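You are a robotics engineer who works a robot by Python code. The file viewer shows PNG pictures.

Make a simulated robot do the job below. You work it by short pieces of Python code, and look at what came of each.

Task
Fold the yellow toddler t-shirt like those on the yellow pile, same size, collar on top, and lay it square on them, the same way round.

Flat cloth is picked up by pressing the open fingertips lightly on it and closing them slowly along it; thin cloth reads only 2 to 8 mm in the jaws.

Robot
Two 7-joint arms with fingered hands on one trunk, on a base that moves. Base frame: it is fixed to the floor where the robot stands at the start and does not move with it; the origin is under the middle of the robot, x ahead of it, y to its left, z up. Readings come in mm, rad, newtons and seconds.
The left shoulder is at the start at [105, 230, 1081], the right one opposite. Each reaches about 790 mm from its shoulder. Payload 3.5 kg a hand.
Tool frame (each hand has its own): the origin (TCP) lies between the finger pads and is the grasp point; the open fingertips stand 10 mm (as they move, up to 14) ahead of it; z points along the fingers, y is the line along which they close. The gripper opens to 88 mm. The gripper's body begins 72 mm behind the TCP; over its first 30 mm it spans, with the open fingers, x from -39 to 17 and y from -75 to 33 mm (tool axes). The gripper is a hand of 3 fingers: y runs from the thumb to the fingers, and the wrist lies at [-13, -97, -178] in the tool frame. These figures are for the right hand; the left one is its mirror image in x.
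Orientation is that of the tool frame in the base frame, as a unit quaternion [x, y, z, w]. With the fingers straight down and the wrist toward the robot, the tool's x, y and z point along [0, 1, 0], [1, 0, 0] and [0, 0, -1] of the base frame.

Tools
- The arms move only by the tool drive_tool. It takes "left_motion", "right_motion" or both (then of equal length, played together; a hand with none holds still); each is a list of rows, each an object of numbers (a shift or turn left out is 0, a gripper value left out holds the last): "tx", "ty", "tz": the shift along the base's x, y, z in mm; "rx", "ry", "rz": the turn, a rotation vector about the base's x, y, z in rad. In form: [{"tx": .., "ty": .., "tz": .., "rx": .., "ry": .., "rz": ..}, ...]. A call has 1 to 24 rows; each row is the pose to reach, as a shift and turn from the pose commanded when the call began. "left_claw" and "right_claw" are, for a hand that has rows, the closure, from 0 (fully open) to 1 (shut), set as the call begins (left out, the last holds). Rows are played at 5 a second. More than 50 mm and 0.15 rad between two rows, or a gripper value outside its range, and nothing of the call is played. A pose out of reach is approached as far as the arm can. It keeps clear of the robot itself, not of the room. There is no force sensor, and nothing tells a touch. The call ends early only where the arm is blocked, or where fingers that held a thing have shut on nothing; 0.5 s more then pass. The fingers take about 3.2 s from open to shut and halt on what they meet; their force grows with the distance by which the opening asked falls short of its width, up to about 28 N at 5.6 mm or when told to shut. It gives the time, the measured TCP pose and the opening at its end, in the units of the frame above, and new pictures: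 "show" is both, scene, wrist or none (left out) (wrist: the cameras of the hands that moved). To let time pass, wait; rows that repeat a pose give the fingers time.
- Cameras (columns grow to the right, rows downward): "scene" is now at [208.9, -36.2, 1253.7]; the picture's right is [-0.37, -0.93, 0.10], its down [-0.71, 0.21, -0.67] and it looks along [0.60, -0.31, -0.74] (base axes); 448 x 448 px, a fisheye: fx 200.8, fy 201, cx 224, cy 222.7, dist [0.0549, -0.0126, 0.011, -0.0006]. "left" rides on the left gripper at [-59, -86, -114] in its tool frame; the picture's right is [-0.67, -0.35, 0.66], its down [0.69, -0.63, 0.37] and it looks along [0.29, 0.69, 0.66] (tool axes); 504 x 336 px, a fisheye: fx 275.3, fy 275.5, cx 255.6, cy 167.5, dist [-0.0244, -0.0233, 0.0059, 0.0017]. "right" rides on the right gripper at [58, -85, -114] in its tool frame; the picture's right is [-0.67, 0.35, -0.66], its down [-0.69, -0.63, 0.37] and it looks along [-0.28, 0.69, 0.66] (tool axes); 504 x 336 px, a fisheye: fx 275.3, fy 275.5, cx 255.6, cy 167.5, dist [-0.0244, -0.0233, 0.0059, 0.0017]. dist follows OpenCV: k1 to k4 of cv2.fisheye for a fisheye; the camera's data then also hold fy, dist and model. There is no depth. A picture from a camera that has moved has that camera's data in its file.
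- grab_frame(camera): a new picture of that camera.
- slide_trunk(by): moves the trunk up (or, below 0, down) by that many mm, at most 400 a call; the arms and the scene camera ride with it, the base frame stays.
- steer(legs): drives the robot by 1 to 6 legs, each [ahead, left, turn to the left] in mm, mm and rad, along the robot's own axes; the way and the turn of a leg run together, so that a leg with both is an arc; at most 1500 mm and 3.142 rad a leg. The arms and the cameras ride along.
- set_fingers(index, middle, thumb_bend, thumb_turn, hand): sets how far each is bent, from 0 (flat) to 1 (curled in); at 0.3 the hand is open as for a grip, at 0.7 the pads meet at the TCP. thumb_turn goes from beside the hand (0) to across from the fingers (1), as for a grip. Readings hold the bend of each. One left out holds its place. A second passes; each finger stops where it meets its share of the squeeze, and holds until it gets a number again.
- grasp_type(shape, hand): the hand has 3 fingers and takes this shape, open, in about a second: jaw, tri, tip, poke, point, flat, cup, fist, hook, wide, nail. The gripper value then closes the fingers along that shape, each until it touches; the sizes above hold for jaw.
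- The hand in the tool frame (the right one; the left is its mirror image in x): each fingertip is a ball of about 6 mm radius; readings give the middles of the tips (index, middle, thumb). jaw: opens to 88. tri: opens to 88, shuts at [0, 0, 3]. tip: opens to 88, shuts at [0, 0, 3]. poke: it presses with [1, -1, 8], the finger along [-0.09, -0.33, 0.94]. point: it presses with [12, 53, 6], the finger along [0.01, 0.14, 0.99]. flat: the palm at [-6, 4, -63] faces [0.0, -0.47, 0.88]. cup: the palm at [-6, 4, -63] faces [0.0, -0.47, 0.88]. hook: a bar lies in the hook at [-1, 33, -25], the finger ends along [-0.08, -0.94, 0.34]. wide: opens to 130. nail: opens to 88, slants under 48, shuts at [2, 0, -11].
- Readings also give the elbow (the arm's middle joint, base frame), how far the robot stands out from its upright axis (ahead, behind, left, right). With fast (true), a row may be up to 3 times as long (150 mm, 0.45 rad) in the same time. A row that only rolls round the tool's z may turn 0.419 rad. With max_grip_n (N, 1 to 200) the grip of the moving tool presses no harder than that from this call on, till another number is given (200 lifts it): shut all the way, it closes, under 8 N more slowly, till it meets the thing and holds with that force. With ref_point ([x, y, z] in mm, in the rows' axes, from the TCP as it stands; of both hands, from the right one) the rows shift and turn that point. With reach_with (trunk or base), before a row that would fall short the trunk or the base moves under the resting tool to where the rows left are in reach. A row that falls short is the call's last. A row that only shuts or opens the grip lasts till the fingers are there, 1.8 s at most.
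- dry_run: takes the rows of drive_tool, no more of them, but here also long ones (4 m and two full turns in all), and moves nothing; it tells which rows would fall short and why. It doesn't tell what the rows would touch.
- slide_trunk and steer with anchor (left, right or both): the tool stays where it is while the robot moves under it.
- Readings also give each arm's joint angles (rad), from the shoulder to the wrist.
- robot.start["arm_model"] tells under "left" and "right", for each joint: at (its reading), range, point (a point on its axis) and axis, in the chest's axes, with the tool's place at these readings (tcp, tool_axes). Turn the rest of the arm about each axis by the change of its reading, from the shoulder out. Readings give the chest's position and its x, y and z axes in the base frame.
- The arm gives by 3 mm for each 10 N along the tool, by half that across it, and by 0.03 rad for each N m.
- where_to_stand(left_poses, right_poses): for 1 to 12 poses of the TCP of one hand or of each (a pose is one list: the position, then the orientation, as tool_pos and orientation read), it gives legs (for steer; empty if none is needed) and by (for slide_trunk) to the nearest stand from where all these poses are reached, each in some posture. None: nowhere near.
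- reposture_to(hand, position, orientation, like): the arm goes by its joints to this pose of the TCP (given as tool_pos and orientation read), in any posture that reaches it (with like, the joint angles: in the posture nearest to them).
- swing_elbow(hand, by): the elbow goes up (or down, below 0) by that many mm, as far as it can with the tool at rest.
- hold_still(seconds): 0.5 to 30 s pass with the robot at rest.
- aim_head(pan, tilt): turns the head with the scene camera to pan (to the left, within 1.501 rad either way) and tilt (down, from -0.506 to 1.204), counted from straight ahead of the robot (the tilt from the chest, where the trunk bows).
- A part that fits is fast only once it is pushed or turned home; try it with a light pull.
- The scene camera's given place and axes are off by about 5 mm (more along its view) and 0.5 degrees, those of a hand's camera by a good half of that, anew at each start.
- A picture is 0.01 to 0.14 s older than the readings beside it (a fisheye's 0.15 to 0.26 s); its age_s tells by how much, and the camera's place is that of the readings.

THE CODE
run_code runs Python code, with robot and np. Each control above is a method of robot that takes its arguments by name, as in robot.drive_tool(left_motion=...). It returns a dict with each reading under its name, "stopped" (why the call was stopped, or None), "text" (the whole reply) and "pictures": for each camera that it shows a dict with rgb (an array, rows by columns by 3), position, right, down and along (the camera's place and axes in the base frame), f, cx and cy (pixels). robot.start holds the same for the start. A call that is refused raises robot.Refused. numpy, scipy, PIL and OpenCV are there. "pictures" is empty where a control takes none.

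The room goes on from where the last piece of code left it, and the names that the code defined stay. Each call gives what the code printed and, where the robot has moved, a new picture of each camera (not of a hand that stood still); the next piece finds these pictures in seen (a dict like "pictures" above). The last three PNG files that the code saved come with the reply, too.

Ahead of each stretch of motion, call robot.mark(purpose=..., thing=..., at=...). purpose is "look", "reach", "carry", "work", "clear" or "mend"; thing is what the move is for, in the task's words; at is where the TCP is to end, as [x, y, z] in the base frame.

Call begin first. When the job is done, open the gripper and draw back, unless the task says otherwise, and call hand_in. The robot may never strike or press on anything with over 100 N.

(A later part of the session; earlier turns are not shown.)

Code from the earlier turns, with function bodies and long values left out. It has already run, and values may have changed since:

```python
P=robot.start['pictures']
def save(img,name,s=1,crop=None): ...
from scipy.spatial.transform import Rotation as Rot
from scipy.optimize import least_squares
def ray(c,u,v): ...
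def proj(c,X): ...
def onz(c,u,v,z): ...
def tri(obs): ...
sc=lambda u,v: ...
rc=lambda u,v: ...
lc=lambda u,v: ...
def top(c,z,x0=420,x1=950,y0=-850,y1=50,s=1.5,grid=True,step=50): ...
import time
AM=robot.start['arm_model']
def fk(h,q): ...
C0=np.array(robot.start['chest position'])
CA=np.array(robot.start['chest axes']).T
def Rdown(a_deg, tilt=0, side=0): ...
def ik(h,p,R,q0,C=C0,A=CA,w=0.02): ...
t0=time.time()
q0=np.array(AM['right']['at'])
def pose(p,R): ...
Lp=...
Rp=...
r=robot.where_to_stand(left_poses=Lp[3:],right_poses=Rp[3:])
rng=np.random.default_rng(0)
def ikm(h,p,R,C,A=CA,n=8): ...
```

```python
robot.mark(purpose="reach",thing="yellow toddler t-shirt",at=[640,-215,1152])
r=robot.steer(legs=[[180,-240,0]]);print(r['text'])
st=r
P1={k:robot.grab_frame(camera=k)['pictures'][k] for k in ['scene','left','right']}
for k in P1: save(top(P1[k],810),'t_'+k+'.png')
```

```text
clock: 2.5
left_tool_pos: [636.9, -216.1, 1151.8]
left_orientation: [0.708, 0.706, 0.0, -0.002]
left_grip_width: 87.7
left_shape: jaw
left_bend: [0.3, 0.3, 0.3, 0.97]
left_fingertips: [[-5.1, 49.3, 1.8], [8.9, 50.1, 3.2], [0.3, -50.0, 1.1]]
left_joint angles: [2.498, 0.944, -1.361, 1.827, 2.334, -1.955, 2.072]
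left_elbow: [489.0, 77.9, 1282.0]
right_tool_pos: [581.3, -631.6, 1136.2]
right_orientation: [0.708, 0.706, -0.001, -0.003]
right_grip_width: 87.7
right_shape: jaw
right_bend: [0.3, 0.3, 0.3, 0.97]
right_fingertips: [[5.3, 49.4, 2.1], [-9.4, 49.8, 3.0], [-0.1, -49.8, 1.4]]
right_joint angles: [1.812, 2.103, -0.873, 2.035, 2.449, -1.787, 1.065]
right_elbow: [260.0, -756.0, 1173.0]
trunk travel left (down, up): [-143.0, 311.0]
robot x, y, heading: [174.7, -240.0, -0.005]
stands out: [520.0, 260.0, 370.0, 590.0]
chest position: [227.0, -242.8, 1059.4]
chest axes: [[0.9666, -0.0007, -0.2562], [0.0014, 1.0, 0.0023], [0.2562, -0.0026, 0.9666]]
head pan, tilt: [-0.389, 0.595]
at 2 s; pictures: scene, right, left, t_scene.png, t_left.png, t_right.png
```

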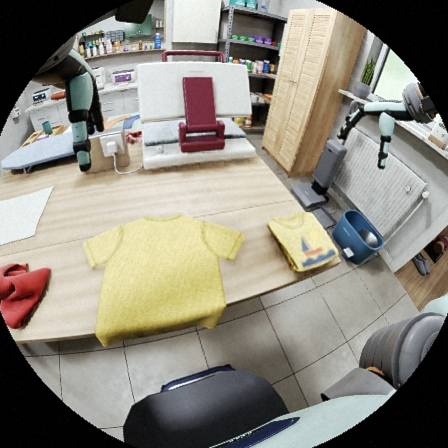

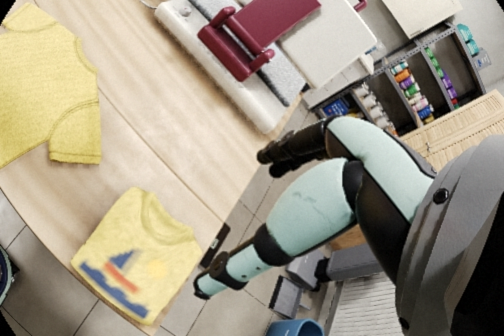

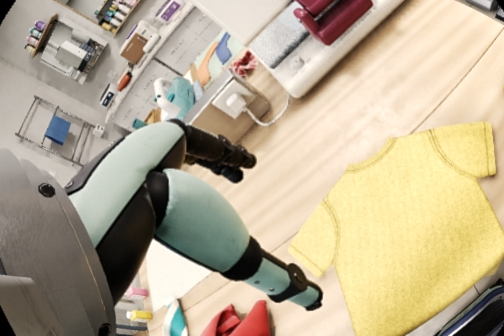

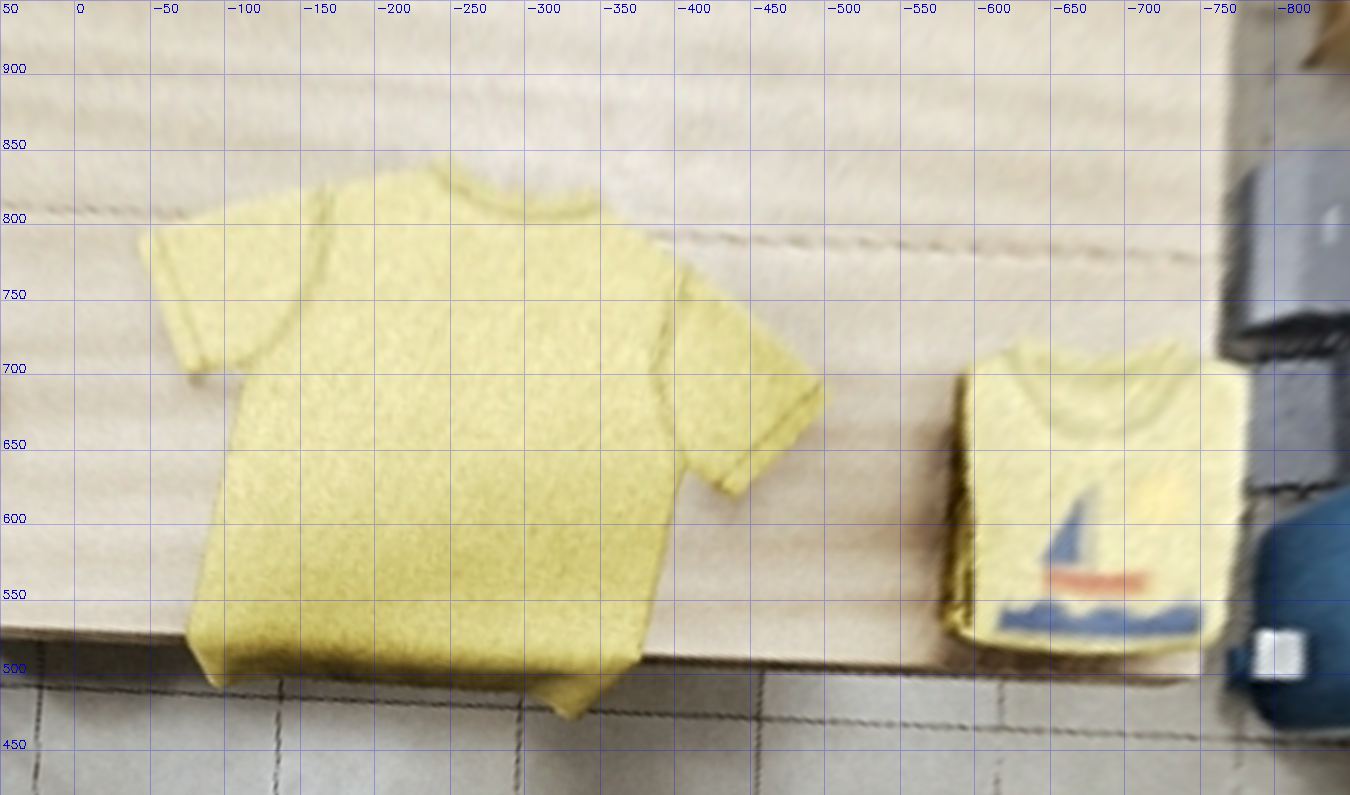

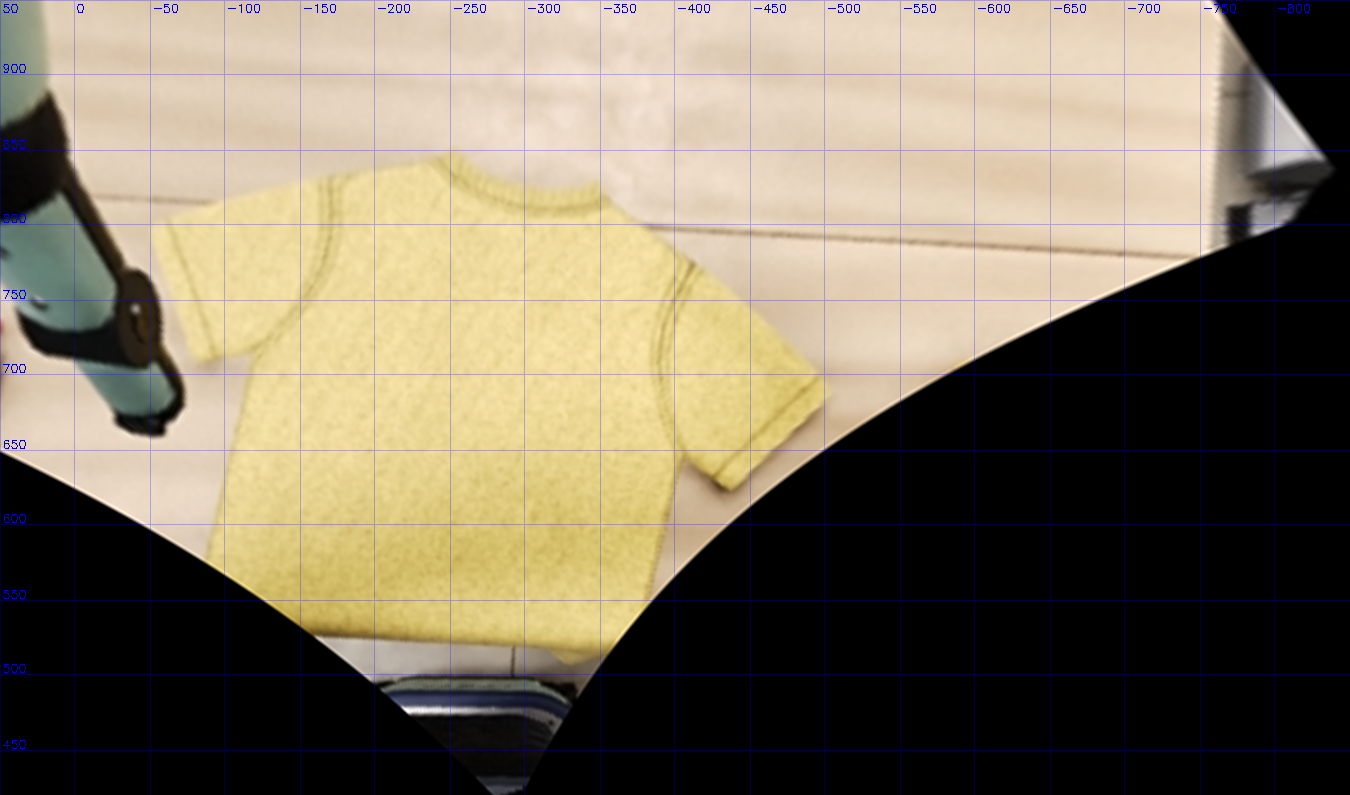

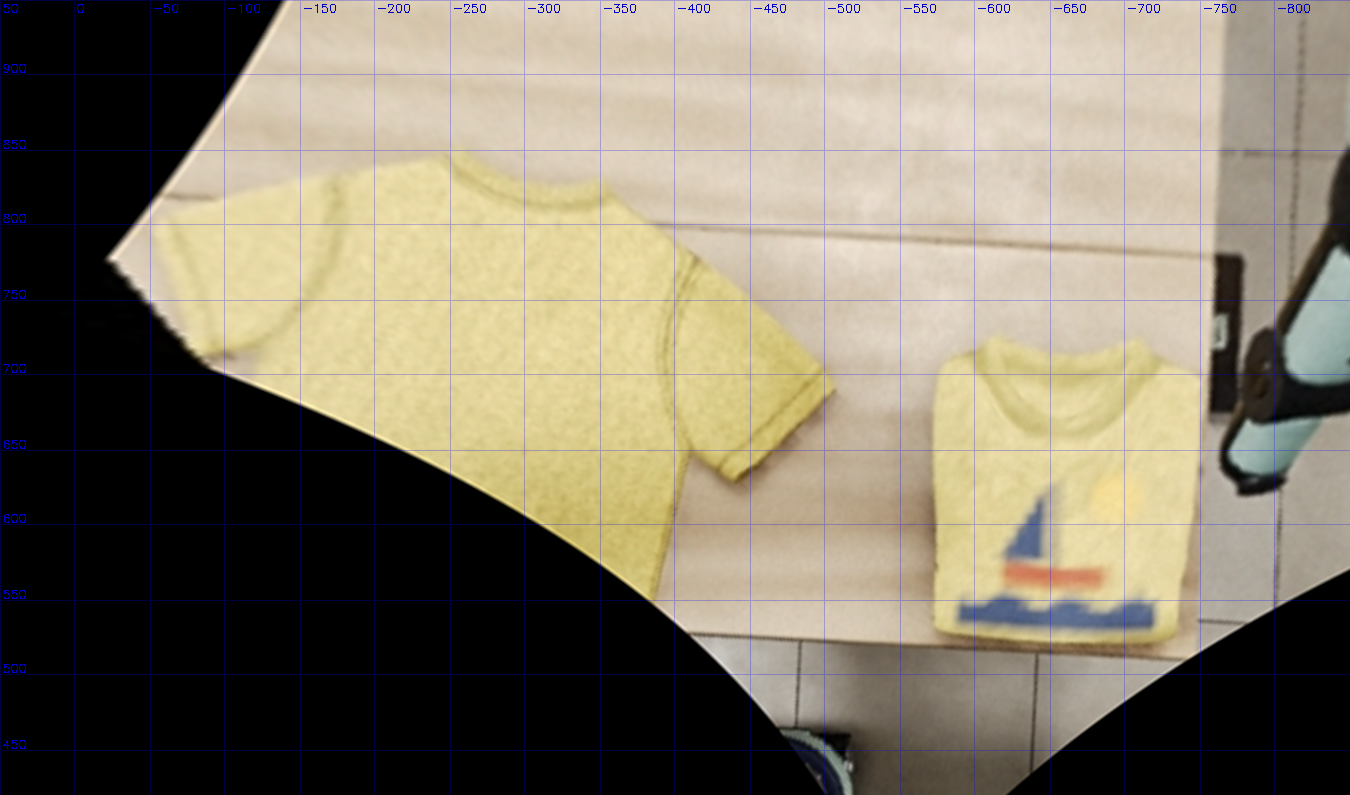

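```python
def grab(k,n=4):
    fr=[robot.grab_frame(camera=k)['pictures'][k] for _ in range(n)]
    c=dict(fr[-1]);c['rgb']=np.mean([f['rgb'].astype(float) for f in fr],0).round().astype(np.uint8);c['name']=k;return c
P1={k:grab(k,6) for k in ['scene','left','right']}
save(P1['right']['rgb'],'a.png',4,(0,80,260,336))
save(P1['left']['rgb'],'b.png',4.5,(270,100,504,336))
save(P1['scene']['rgb'],'c.png',5,(70,195,350,355))
```

```text
at 2 s; pictures: a.png, b.png, c.png
```

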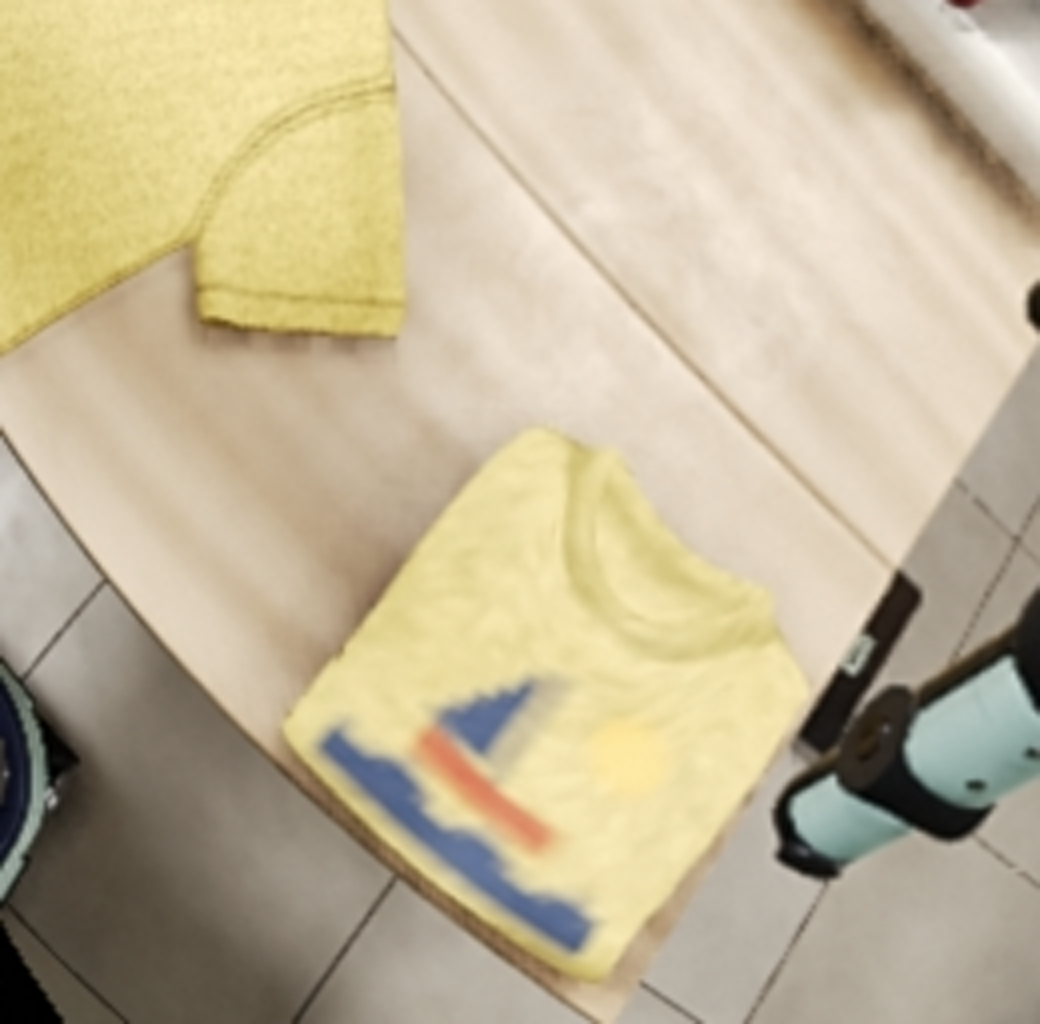

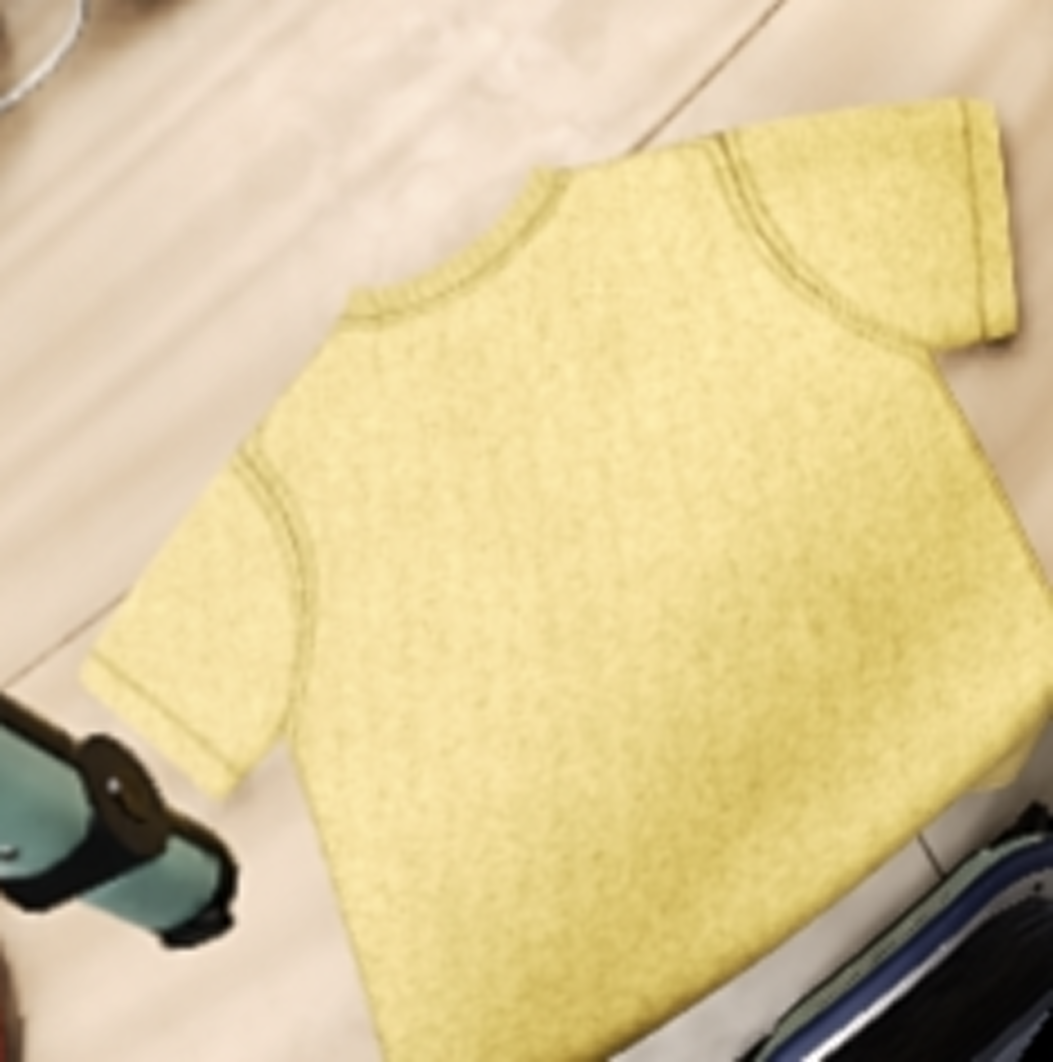

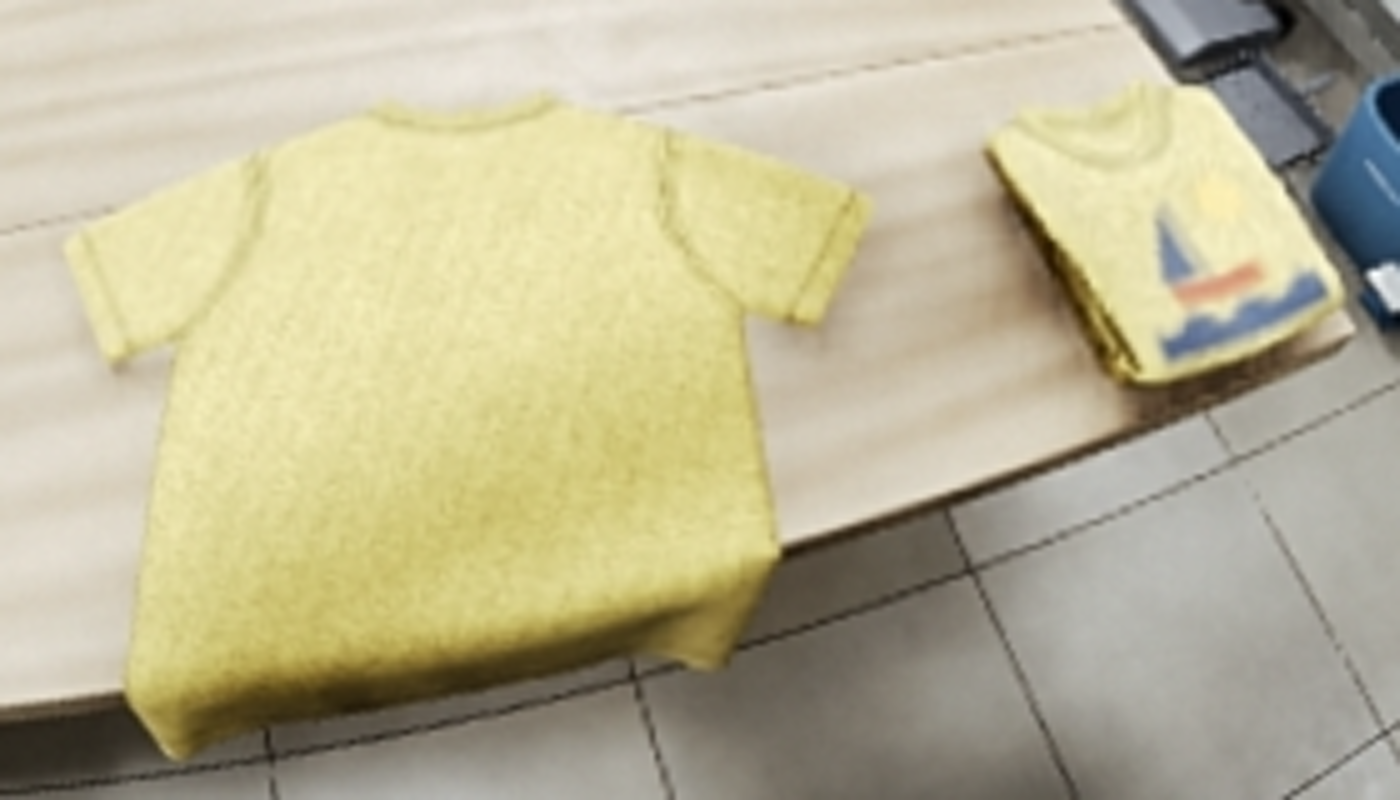

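```python
for k in P: P[k]['name']=k
cal={k:np.zeros(6) for k in ['scene','left','right']}
def cc(c,cal_=None):
    p=(cal_ or cal)[c['name']]
    R=np.stack([c['right'],c['down'],c['along']],1)
    U,_,Vt=np.linalg.svd(R);R=U@Vt
    d=dict(c);d['position']=np.array(c['position'])+R@p[:3]
    R2=R@Rot.from_rotvec(p[3:]).as_matrix()
    d['right'],d['down'],d['along']=R2.T
    return d
def yel(rgb):
    f=rgb.astype(np.float32)+1
    return (np.minimum(f[...,0],f[...,1])-f[...,2])/f[...,1]
from skimage import measure
```

```text
Traceback (most recent call last):
  File "code10", line 15, in <module>
    from skimage import measure
ModuleNotFoundError: No module named 'skimage'
at 2 s; pictures: none, as the robot has not moved
```

```python
from scipy.ndimage import map_coordinates, gaussian_filter
# outline segments of the shirt (approximate, in table coordinates) and the table seam
segs={'Lside':((545,-81),(690,-111)),'Rside':((535,-379),(630,-400)),'Ltop':((808,-75),(836,-220)),'Rtop':((802,-365),(700,-485)),
      'Lcuff':((785,-50),(715,-74)),'Rcuff':((678,-490),(632,-443))}
def edge_pts(c,a,b,z=810,n=10,w=16):
    Y=gaussian_filter(yel(c['rgb']),.5);a=np.array(a,float);b=np.array(b,float);t=(b-a)/np.linalg.norm(b-a);nn=np.array([-t[1],t[0]]);out=[]
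    for s in np.linspace(0,1,n):
        d=np.linspace(-w,w,129);X=np.c_[a+(b-a)*s+d[:,None]*nn,np.full(len(d),z)];uv=proj(c,X)
        if uv.min()<3 or uv[:,0].max()>Y.shape[1]-4 or uv[:,1].max()>Y.shape[0]-4: continue
        g=map_coordinates(c['rgb'][...,0].astype(float),[uv[:,1],uv[:,0]],order=1)
        if g.min()<110: continue
        y=map_coordinates(Y,[uv[:,1],uv[:,0]],order=3);y0,y1=y[:16].mean(),y[-16:].mean()
        if abs(y0-y1)<.08: continue
        k=np.argmin(np.abs(y-(y0+y1)/2)+1e-4*np.abs(d));out.append(uv[k])
    return np.array(out)
def line_pts(c,a,b,z=810,n=10,w=14):
    G=c['rgb'].astype(float).mean(2);a=np.array(a,float);b=np.array(b,float);t=(b-a)/np.linalg.norm(b-a);nn=np.array([-t[1],t[0]]);out=[]
    for s in np.linspace(0,1,n):
        d=np.linspace(-w,w,113);X=np.c_[a+(b-a)*s+d[:,None]*nn,np.full(len(d),z)];uv=proj(c,X)
        if uv.min()<3 or uv[:,0].max()>G.shape[1]-4 or uv[:,1].max()>G.shape[0]-4: continue
        y=np.mean([map_coordinates(G,proj(c,X+np.r_[t*o,0])[:,::-1].T,order=1) for o in (-6,-3,0,3,6)],0)
        if y.min()<120: continue
        y=y-np.polyval(np.polyfit(d,y,1),d);k=np.argmin(y)
        if y[k]<-4 and 8<k<104: out.append(uv[k])
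    return np.array(out)
views=[P[k] for k in P]+[P1[k] for k in P1]
obs=[]
names=list(segs)+['seam']
for vi,c in enumerate(views):
    for k,(a,b) in segs.items():
        for uv in edge_pts(c,a,b): obs.append((vi,names.index(k),uv))
    for uv in list(line_pts(c,(794,-420),(779,-740)))+list(line_pts(c,(815,-20),(820,100),n=5)): obs.append((vi,names.index('seam'),uv))
segs2=dict(segs);segs2['seam']=((815,-20),(779,-740))
def unpack(x): return {k:x[6*i:6*i+6] for i,k in enumerate(['scene','left','right'])}
def res(x):
    cl=unpack(x);z=x[18];V=[cc(c,cl) for c in views];r=[]
    for vi,si,uv in obs:
        a,b=map(np.array,segs2[names[si]]);Ln=np.linalg.norm(b-a);t=(b-a)/Ln;nn=np.array([-t[1],t[0]])
        X=onz(V[vi],uv[0],uv[1],z+(0 if names[si]=='seam' else 3))[:2];s=(X-a)@t/Ln
        r.append(((X-a)@nn-x[19+2*si]*(1-s)-x[20+2*si]*s)/1.5)
    pr=np.r_[[3,3,5,.006,.006,.006],[2,2,3,.004,.004,.004],[2,2,3,.004,.004,.004]]
    return np.r_[r,x[:18]/pr]
x0=np.r_[np.zeros(18),808,np.zeros(14)]
fit=least_squares(res,x0,loss='soft_l1',x_scale=np.r_[[1,1,1,.002,.002,.002]*3,np.ones(15)])
print(len(obs),np.std(fit.fun[:-18])*1.5,fit.x[18],np.sqrt(np.linalg.inv(fit.jac.T@fit.jac)[18,18]));cal=unpack(fit.x);print(cal)
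Z=fit.x[18]
# pile features
A_=lambda u,v:(cc(P1['right']),(u+.5)/4-.5,80+(v+.5)/4-.5)
C_=lambda u,v:(cc(P1['scene']),70+(u+.5)/5-.5,195+(v+.5)/5-.5)
sc=lambda u,v:(cc(P['scene']),140+(u+.5)/5-.5,140+(v+.5)/5-.5)
rc=lambda u,v:(cc(P['right']),(u+.5)/2.5-.5,(v+.5)/2.5-.5)
print('sun',tri([A_(628,757),C_(1220,197),sc(945,238)]))
print('sail',tri([A_(487,756),C_(1196,272),sc(937,281)]))
print('hullR',tri([A_(546,838),C_(1262,271),sc(982,279),rc(684,701)]))
print('waveR',tri([A_(580,953),C_(1329,297),sc(1025,303),rc(700,752)]))
print('neckL',tri([A_(610,452),C_(1028,110)]))
for k in ['scene','right']: save(top(cc(P1[k]),838,x0=480,x1=760,y0=-790,y1=-520,s=3.5,step=20),'t_'+k+'.png')
save(top(cc(P1['left']),Z+3,x0=480,x1=880,y0=-540,y1=0,s=2.4,step=20),'t_left.png')
```

```text
360 0.9286982358100582 796.6967734916565 2.4919060024463753
{'scene': array([-5.20451366e+00, -2.61102808e+00,  1.08003766e+01, -3.92052837e-03,
        6.29767746e-03,  6.92446635e-03]), 'left': array([-1.32437008e-01, -1.02843405e+00,  1.92711356e-01, -3.28663470e-03,
       -1.51349337e-03, -6.16357898e-04]), 'right': array([-9.46816642e-01,  2.55676979e+00, -7.12574379e+00, -2.47468737e-03,
        1.00177399e-02, -1.95564961e-03])}
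sun (array([ 605.5, -693.6,  833.2]), [1.8, 0.1, 1.9])
sail (array([ 568.7, -647.5,  828.4]), [3.1, 0.3, 3.4])
hullR (array([ 553.4, -681.6,  835.8]), [4.3, 2.3, 3.9, 2.5])
waveR (array([ 524.4, -719.8,  828.6]), [2.3, 2.3, 1.3, 2.1])
neckL (array([ 707.4, -614.2,  831.4]), [2.0, 2.0])
at 2 s; pictures: t_scene.png, t_right.png, t_left.png
```

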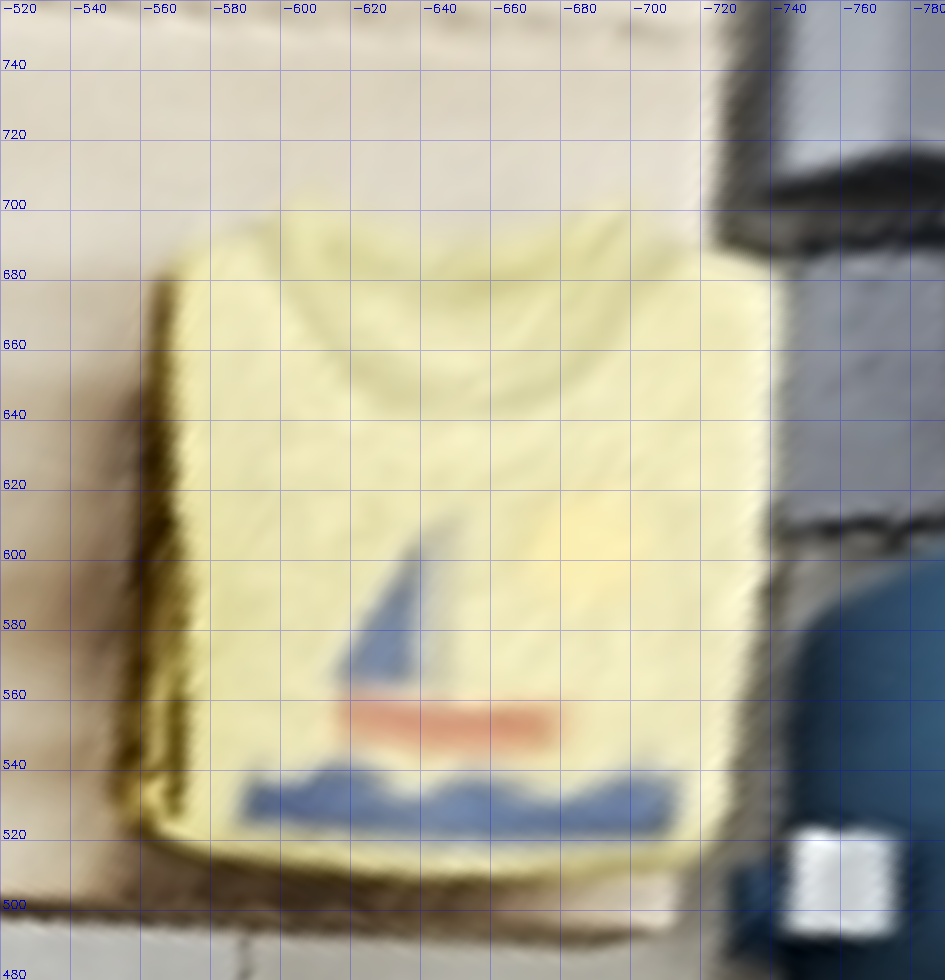

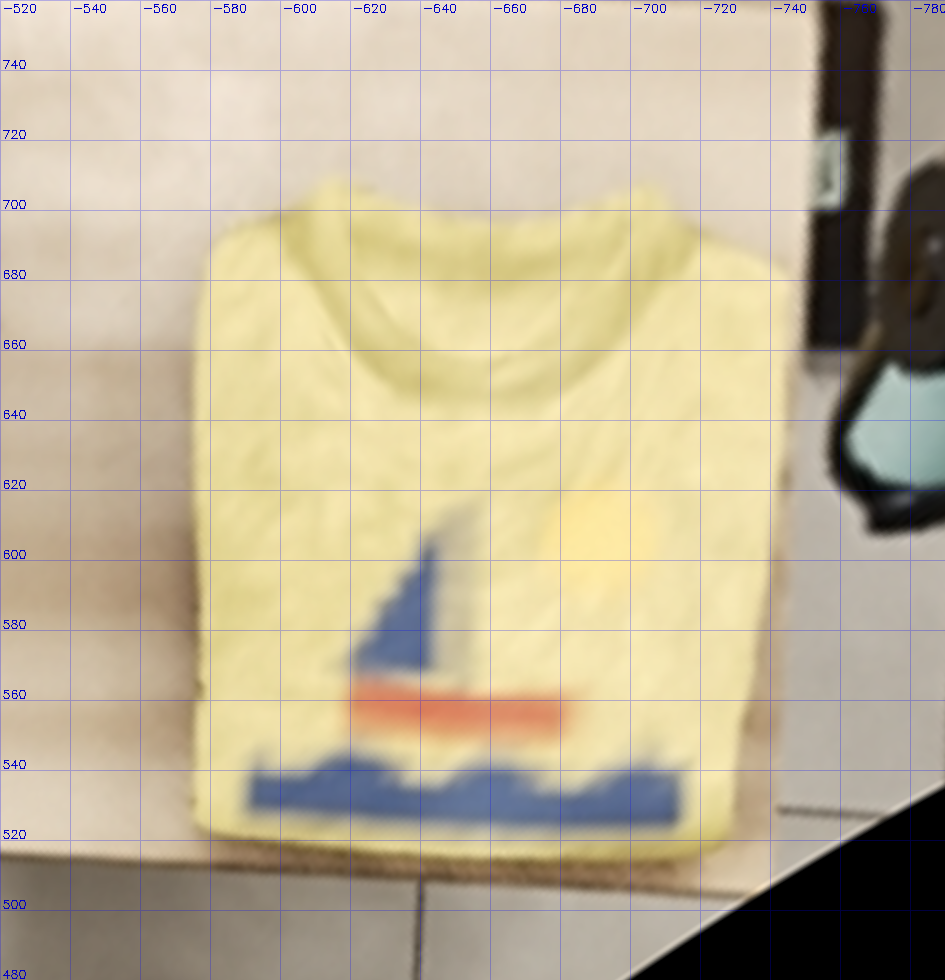

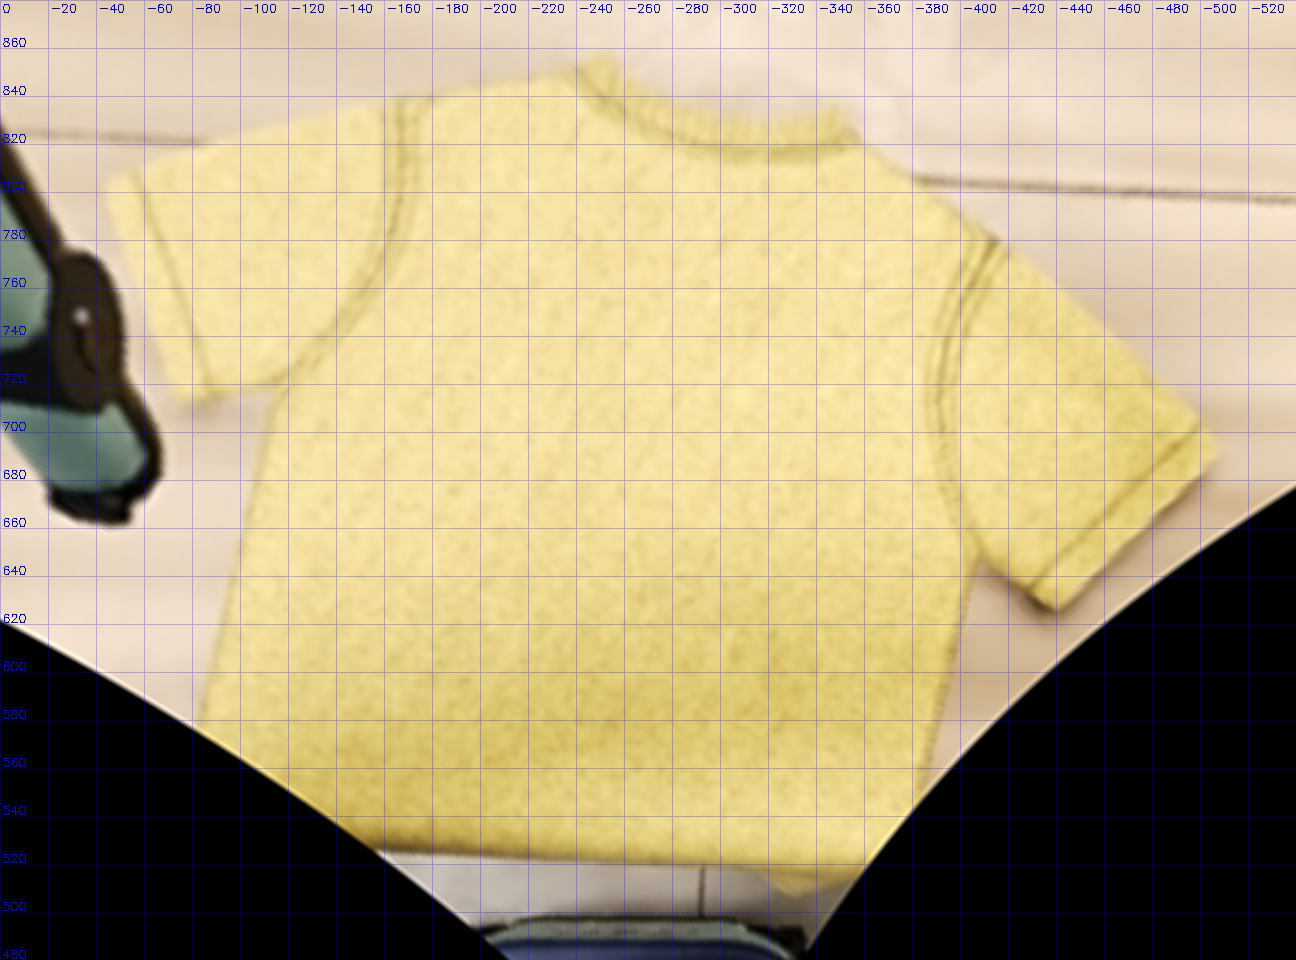

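```python
from scipy.spatial.transform import Slerp
from scipy.interpolate import PchipInterpolator
cmd={}
def sync(r,hands=('left','right')):
    for h in hands: cmd[h]=(np.array(r[h+'_tool_pos'],float),Rot.from_quat(r[h+'_orientation']).as_matrix())
sync(st)
def rows(h,poses):
    p0,R0=cmd[h];out=[]
    for p,R in poses:
        d=np.array(p,float)-p0;rv=Rot.from_matrix(R@R0.T).as_rotvec()
        out.append(dict(zip(['tx','ty','tz','rx','ry','rz'],[float(v) for v in np.r_[d,rv]])))
    return out
def path(h,wps,n,ts=None,ease=.6):
    # smooth path from the commanded pose through waypoints
    W=[cmd[h]]+[(np.array(p,float),R) for p,R in wps]
    if ts is None:
        d=[max(np.linalg.norm(W[i+1][0]-W[i][0])/50,Rot.from_matrix(W[i+1][1]@W[i][1].T).magnitude()/.15,1e-3) for i in range(len(W)-1)]
        ts=np.r_[0,np.cumsum(d)]/np.sum(d)
    else: ts=np.r_[0,ts]
    s=np.arange(1,n+1)/n;s=(1-ease)*s+ease*(1-np.cos(np.pi*s))/2;s=np.clip(s,0,ts[-1])
    pp=PchipInterpolator(ts,np.array([w[0] for w in W]))(s)
    RR=Slerp(ts,Rot.from_matrix([w[1] for w in W]))(s).as_matrix()
    return list(zip(pp,RR))
def dry(L=None,R=None):
    kw={}
    if L: kw['left_motion']=rows('left',L)
    if R: kw['right_motion']=rows('right',R)
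    t=robot.dry_run(**kw)['text'];print('DRY',t);return t
def brief(r):
    print('t',r['clock'],'stopped',r['stopped'])
    for h in ('left','right'):
        e=np.array(r[h+'_tool_pos'])-cmd[h][0];er=Rot.from_matrix(Rot.from_quat(r[h+'_orientation']).as_matrix()@cmd[h][1].T).as_rotvec()
        print(h,r[h+'_tool_pos'],'err',e.round(1),er.round(3),'w',r[h+'_grip_width'],'bend',r[h+'_bend'],'elb',r[h+'_elbow'])
    extra=[l for l in r['text'].split('\n') if not any(l.startswith(k) for k in ('clock','left_','right_','trunk travel','robot x','stands out','chest','head pan'))]
    if extra: print(extra)
def go(L=None,R=None,lc=None,rc=None,quiet=False,**kw):
    global st
    if L: kw['left_motion']=rows('left',L)
    if R: kw['right_motion']=rows('right',R)
    if lc is not None: kw['left_claw']=lc
    if rc is not None: kw['right_claw']=rc
    r=robot.drive_tool(**kw)
    if L: cmd['left']=(np.array(L[-1][0],float),L[-1][1])
    if R: cmd['right']=(np.array(R[-1][0],float),R[-1][1])
    st=r
    if not quiet or r['stopped']: brief(r)
    return r
def sim_arm(h,poses,r=None):
    r=r or st;C=np.array(r['chest position']);A=np.array(r['chest axes']).T;q=np.array(r[h+'_joint angles']);out=[]
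    for p,R in poses:
        q,e,pts_=ik(h,p,R,q,C,A);out.append((round(e),int(pts_[3,2])))
    print(h,'(err,elbow z)',out,q.round(2))
# shirt frame
def SF(C,yaw):
    a=np.radians(yaw);u=np.array([np.cos(a),np.sin(a)]);v=np.array([-u[1],u[0]])
    return lambda uu,vv,z:np.r_[np.array(C)+uu*u+vv*v,z]
C_0=np.array([645,-251.]);yaw0=-12.5
F=SF(C_0,yaw0)
Lw=path('left',[(F(-45,70,870),Rdown(167.5))],13)
Rw=path('right',[([700,-400,960],Rdown(235)),(F(115,-25,870),Rdown(257.5))],13,ease=.3)
print(Lw[-1][0],Rw[-1][0]);t=dry(Lw,Rw);sim_arm('left',Lw);sim_arm('right',Rw)
```

```text
[ 616.21745266 -172.91949687  870.        ] [ 751.86305047 -300.29795578  870.        ]
DRY every row is in reach
left fingertips at the last pose, as now bent (base frame): [[661.0, -186.0, 870.0], [665.0, -173.0, 869.0], [565.0, -160.0, 871.0]]
right fingertips at the last pose, as now bent (base frame): [[755.0, -249.0, 871.0], [769.0, -251.0, 870.0], [739.0, -347.0, 871.0]]
left (err,elbow z) [(0, 1275), (0, 1268), (0, 1259), (0, 1247), (0, 1234), (0, 1218), (0, 1202), (0, 1184), (0, 1166), (0, 1149), (0, 1134), (0, 1122), (0, 1113)] [ 1.81  1.01 -1.49  2.38  1.4  -1.63  2.18]
right (err,elbow z) [(0, 1172), (0, 1172), (0, 1169), (0, 1165), (0, 1156), (0, 1145), (0, 1134), (0, 1122), (0, 1111), (0, 1100), (0, 1085), (0, 1073), (0, 1064)] [ 1.63  0.92 -1.27  1.53  2.16 -1.08 -0.21]
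at 2 s; pictures: scene
```

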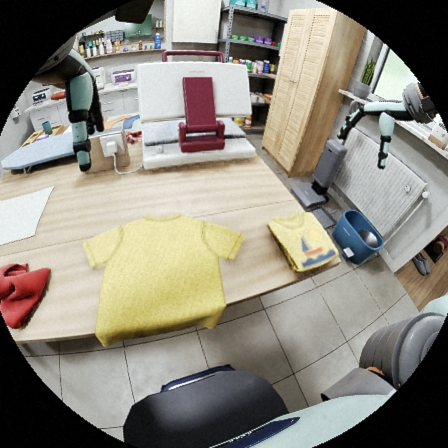

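```python
Lw=path('left',[(F(-45,70,855),Rdown(167.5))],13)
Rw=path('right',[([700,-400,950],Rdown(235)),(F(115,-25,855),Rdown(257.5))],13,ease=.3)
robot.mark(purpose="reach",thing="yellow toddler t-shirt",at=[float(v) for v in F(115,-25,811)])
r=go(Lw,Rw)
P2={k:grab(k,4) for k in ['scene','left','right']}
for k in ['left','right']: save(top(cc(P2[k]),800,x0=480,x1=900,y0=-560,y1=20,s=2,step=20),'t_'+k+'.png')
```

```text
t 6.1 stopped None
left [614.7, -170.3, 856.6] err [-1.5  2.6  1.6] [-0.    -0.003  0.003] w 87.7 bend [0.3, 0.3, 0.3, 0.97] elb [548.0, 140.0, 1108.0]
right [750.5, -297.8, 855.5] err [-1.4  2.5  0.5] [0.    0.    0.006] w 87.7 bend [0.3, 0.3, 0.3, 0.97] elb [551.0, -614.0, 1028.0]
["left joints allow a turn about the tool's z of: [2.793, -0.524]", "right joints allow a turn about the tool's z of: [2.793, -1.396]"]
at 6 s; pictures: scene, right, left, t_left.png, t_right.png
```

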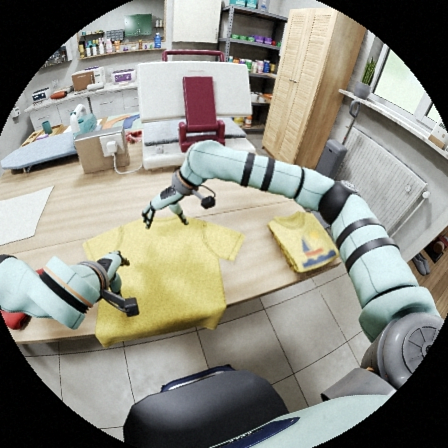

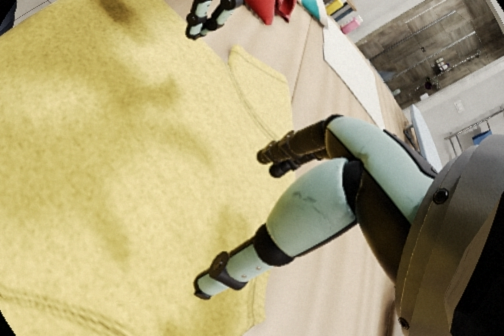

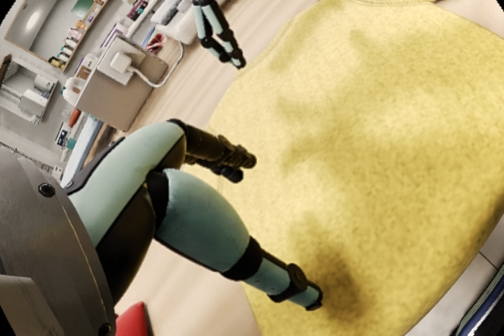

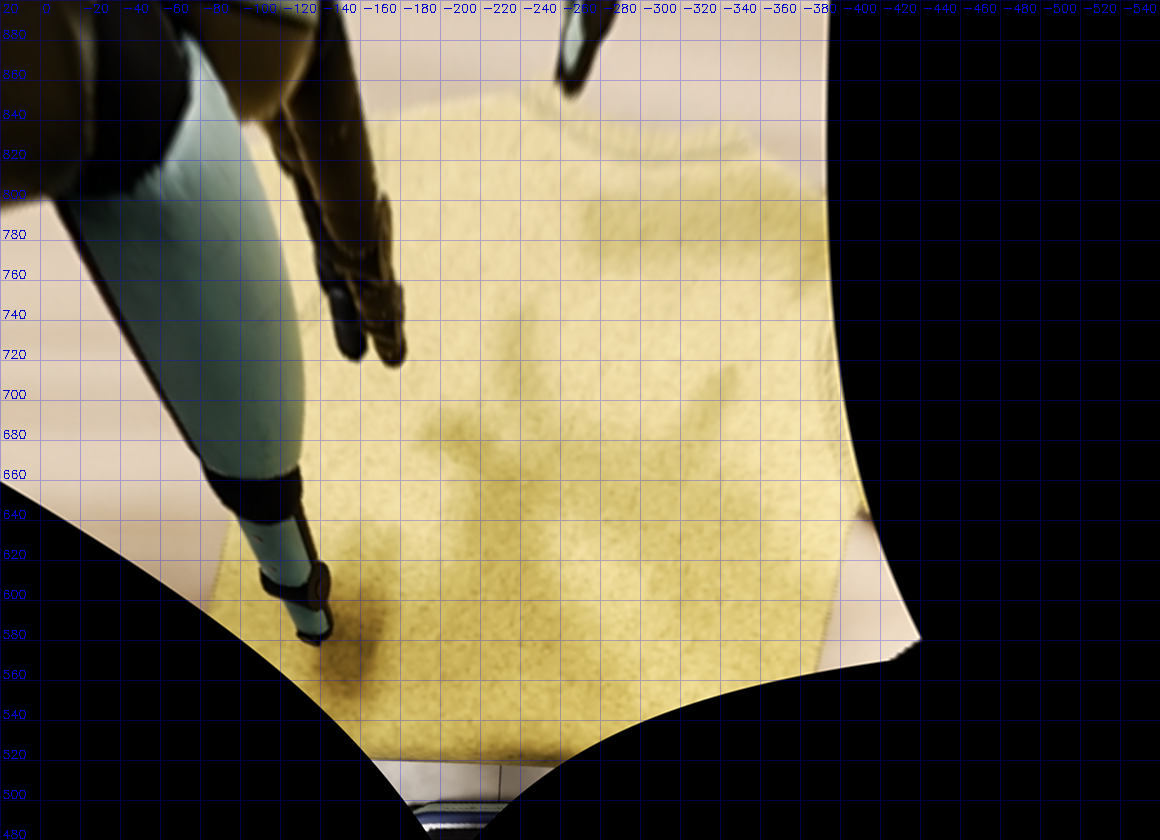

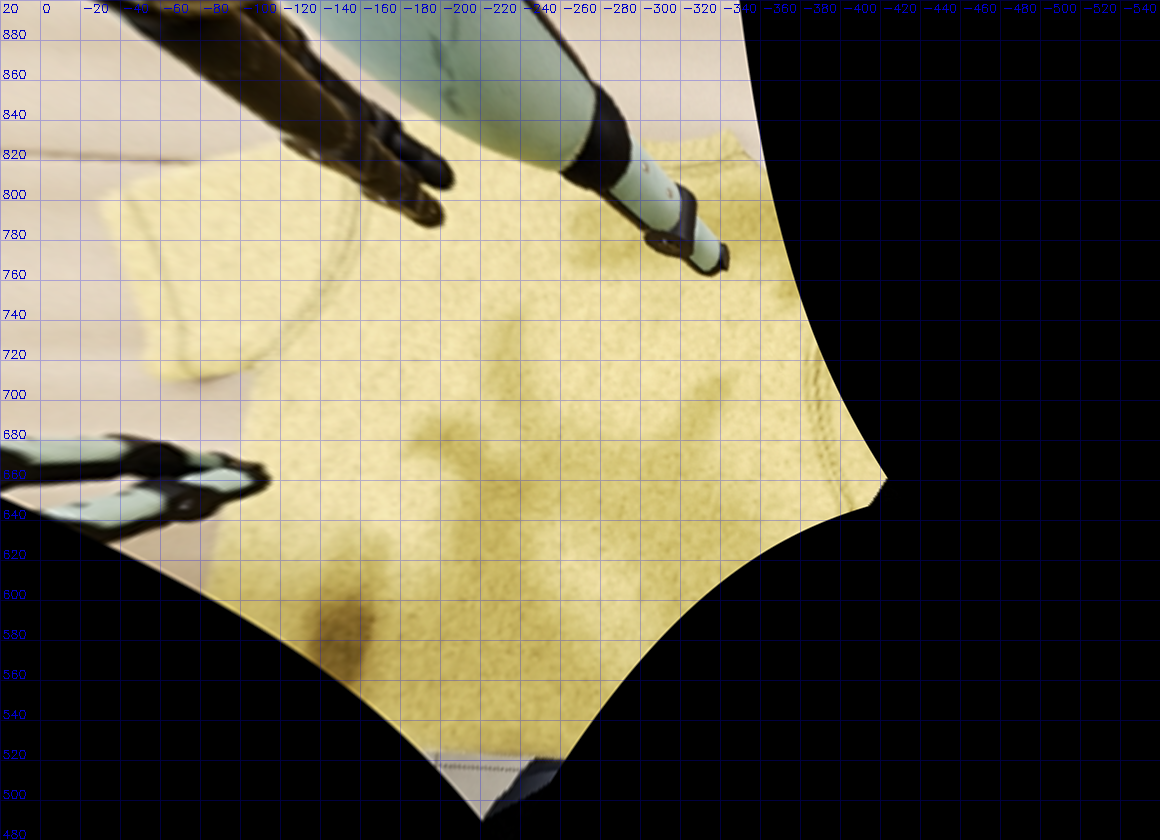

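```python
print(st['robot x, y, heading'],st['chest position'],st['chest axes'])
for k in P1: print(k,P1[k]['position'],P2[k]['position'],P1[k]['along'],P2[k]['along'])
print(np.abs(P1['scene']['rgb'][330:400,250:330].astype(int)-P2['scene']['rgb'][330:400,250:330]).mean())
views=[P[k] for k in P]+[P1[k] for k in P1]+[P2['left'],P2['right']]
obs=[]
for vi,c in enumerate(views):
    for k,(a,b) in segs.items():
        if vi==6 and k not in('Lside','Rside'): continue
        if vi==7 and k not in('Lcuff',): continue
        for uv in edge_pts(c,a,b,z=806): obs.append((vi,names.index(k),uv))
    if vi<6:
        for uv in list(line_pts(c,(794,-420),(779,-740))): obs.append((vi,names.index('seam'),uv))
    if vi!=6:
        for uv in list(line_pts(c,(817,-20),(821,100),n=5,z=805)): obs.append((vi,names.index('seam'),uv))
for a,b in (((650,-102),(700,-113)),((590,-90),(620,-96))):
    for uv in edge_pts(views[7],a,b,z=806,n=4): obs.append((7,0,uv))
print([sum(o[0]==i for o in obs) for i in range(8)])
def shiftcam(c,d):
    c=dict(c);Rz=Rot.from_rotvec([0,0,d[2]]).as_matrix();b=np.array([175,-240,0.])
    c['position']=b+Rz@(np.array(c['position'])-b)+np.r_[d[:2],0]
    for k in('right','down','along'): c[k]=Rz@np.array(c[k])
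    return c
def res(x):
    cl=unpack(x);z=x[18];V=[cc(c,cl) for c in views];r=[]
    for i in (0,1,2): V[i]=shiftcam(V[i],x[33:36])
    for i in (3,4,5): V[i]=shiftcam(V[i],x[36:39])
    for vi,si,uv in obs:
        a,b=map(np.array,segs2[names[si]]);Ln=np.linalg.norm(b-a);t=(b-a)/Ln;nn=np.array([-t[1],t[0]])
        X=onz(V[vi],uv[0],uv[1],z+(0 if names[si]=='seam' else 3))[:2];s=(X-a)@t/Ln
        r.append(((X-a)@nn-x[19+2*si]*(1-s)-x[20+2*si]*s)/1.5)
    pr=np.r_[[2.5,2.5,4,.005,.005,.005],[1.5,1.5,2.5,.003,.003,.003],[1.5,1.5,2.5,.003,.003,.003]]
    return np.r_[r,x[:18]/pr,x[33:39]/np.array([4,4,.005,2,2,.003])]
x0=np.r_[np.zeros(18),803,np.zeros(20)]
fit=least_squares(res,x0,loss='soft_l1',x_scale=np.r_[[1,1,1,.002,.002,.002]*3,np.ones(15),[1,1,.002]*2])
np.set_printoptions(suppress=True,precision=4,linewidth=150)
print(len(obs),np.std(fit.fun[:-24])*1.5,fit.x[18],np.sqrt(np.linalg.inv(fit.jac.T@fit.jac)[18,18]),fit.x[33:]);cal=unpack(fit.x);print(cal)
```

```text
[174.6, -239.9, -0.005] [227.3, -240.4, 1059.6] [[0.9666, -0.0012, -0.2561], [0.0012, 1.0, 0.0001], [0.2561, -0.0004, 0.9666]]
scene [ 386.7 -278.2 1253.3] [ 387.  -275.3 1253.7] [ 0.597  -0.3129 -0.7387] [ 0.5971 -0.3144 -0.738 ]
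left [ 552.3 -274.9 1266.4] [ 518.9 -209.1  970.7] [ 0.6943  0.2841 -0.6611] [ 0.7428  0.1277 -0.6573]
right [ 496.8 -573.  1251.9] [ 675.6 -368.8  970.8] [ 0.6911 -0.2856 -0.664 ] [ 0.4268  0.618  -0.6603]
2.208392857142857
[60, 67, 63, 75, 48, 43, 5, 18]
379 1.0572618231527038 801.3050779428008 1.9590292691133686 [-0.3286 -0.4289  0.0024 -2.064   2.2972  0.0032]
{'scene': array([-2.761 , -0.8799, 10.5062, -0.0022,  0.0029,  0.0062]), 'left': array([ 0.3475, -0.6609, -1.9127, -0.0075, -0.0005, -0.0015]), 'right': array([-0.3419,  2.3392, -6.5311, -0.0003,  0.0029, -0.0029])}
at 6 s; pictures: none, as the robot has not moved
```

```python
def down(zs,L=True,R=True,**kw):
    a=[(np.r_[cmd['left'][0][:2],z],RL) for z in zs] if L else None
    b=[(np.r_[cmd['right'][0][:2],z],RR) for z in zs] if R else None
    return go(a,b,**kw)
RL=Rdown(167.5,1);RR=Rdown(257.5,1)
r=down([840,826,818,814,812]);print(r['left_fingertips'],r['right_fingertips'])
```

```text
t 8.0 stopped None
left [614.5, -170.2, 813.9] err [-1.7  2.7  1.9] [-0.001  0.     0.003] w 87.7 bend [0.3, 0.3, 0.3, 0.97] elb [552.0, 138.0, 1073.0]
right [749.9, -298.0, 814.2] err [-2.   2.3  2.2] [ 0.    -0.002  0.006] w 87.7 bend [0.3, 0.3, 0.3, 0.97] elb [547.0, -614.0, 1002.0]
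["left joints allow a turn about the tool's z of: [1.047, -0.524]", "right joints allow a turn about the tool's z of: [2.793, -1.571]"]
[[-5.1, 49.3, 1.8], [8.9, 50.1, 3.2], [0.3, -50.0, 1.1]] [[5.3, 49.4, 2.1], [-9.4, 49.8, 3.0], [-0.1, -49.8, 1.4]]
at 8 s; pictures: scene, right, left
```

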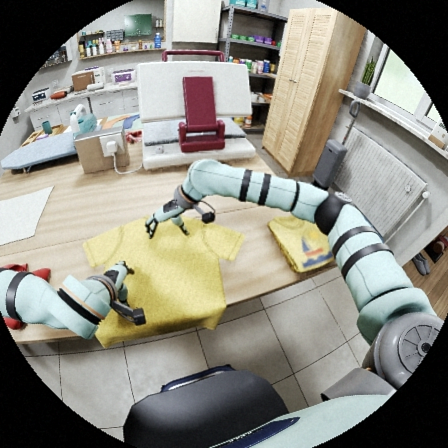

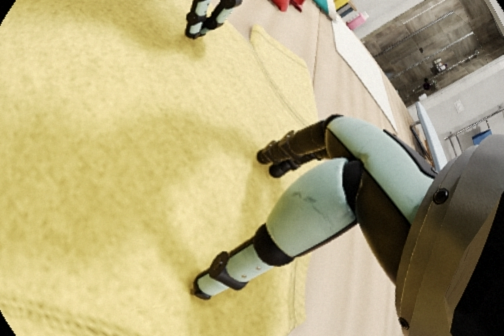

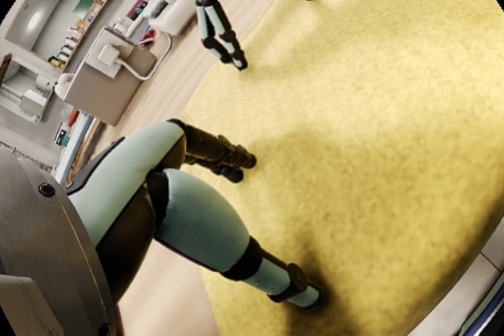

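```python
r=down([810]);print(r['left_fingertips'],r['right_fingertips'])
a=grab('left');b=grab('right')
save(a['rgb'],'a.png',4,(170,110,370,336));save(b['rgb'],'b.png',4,(140,110,340,336))
```

```text
t 8.5 stopped None
left [614.4, -170.7, 812.4] err [-1.8  2.2  2.4] [-0.001  0.     0.003] w 87.7 bend [0.3, 0.3, 0.3, 0.97] elb [552.0, 137.0, 1072.0]
right [749.9, -298.6, 812.5] err [-2.   1.7  2.5] [ 0.    -0.002  0.006] w 87.7 bend [0.3, 0.3, 0.3, 0.97] elb [546.0, -614.0, 1001.0]
["left joints allow a turn about the tool's z of: [1.047, -0.524]", "right joints allow a turn about the tool's z of: [2.793, -1.571]"]
[[-5.1, 49.3, 1.8], [8.9, 50.1, 3.2], [0.3, -50.0, 1.1]] [[5.3, 49.4, 2.1], [-9.4, 49.8, 3.0], [-0.1, -49.8, 1.4]]
at 9 s; pictures: scene, a.png, b.png
```

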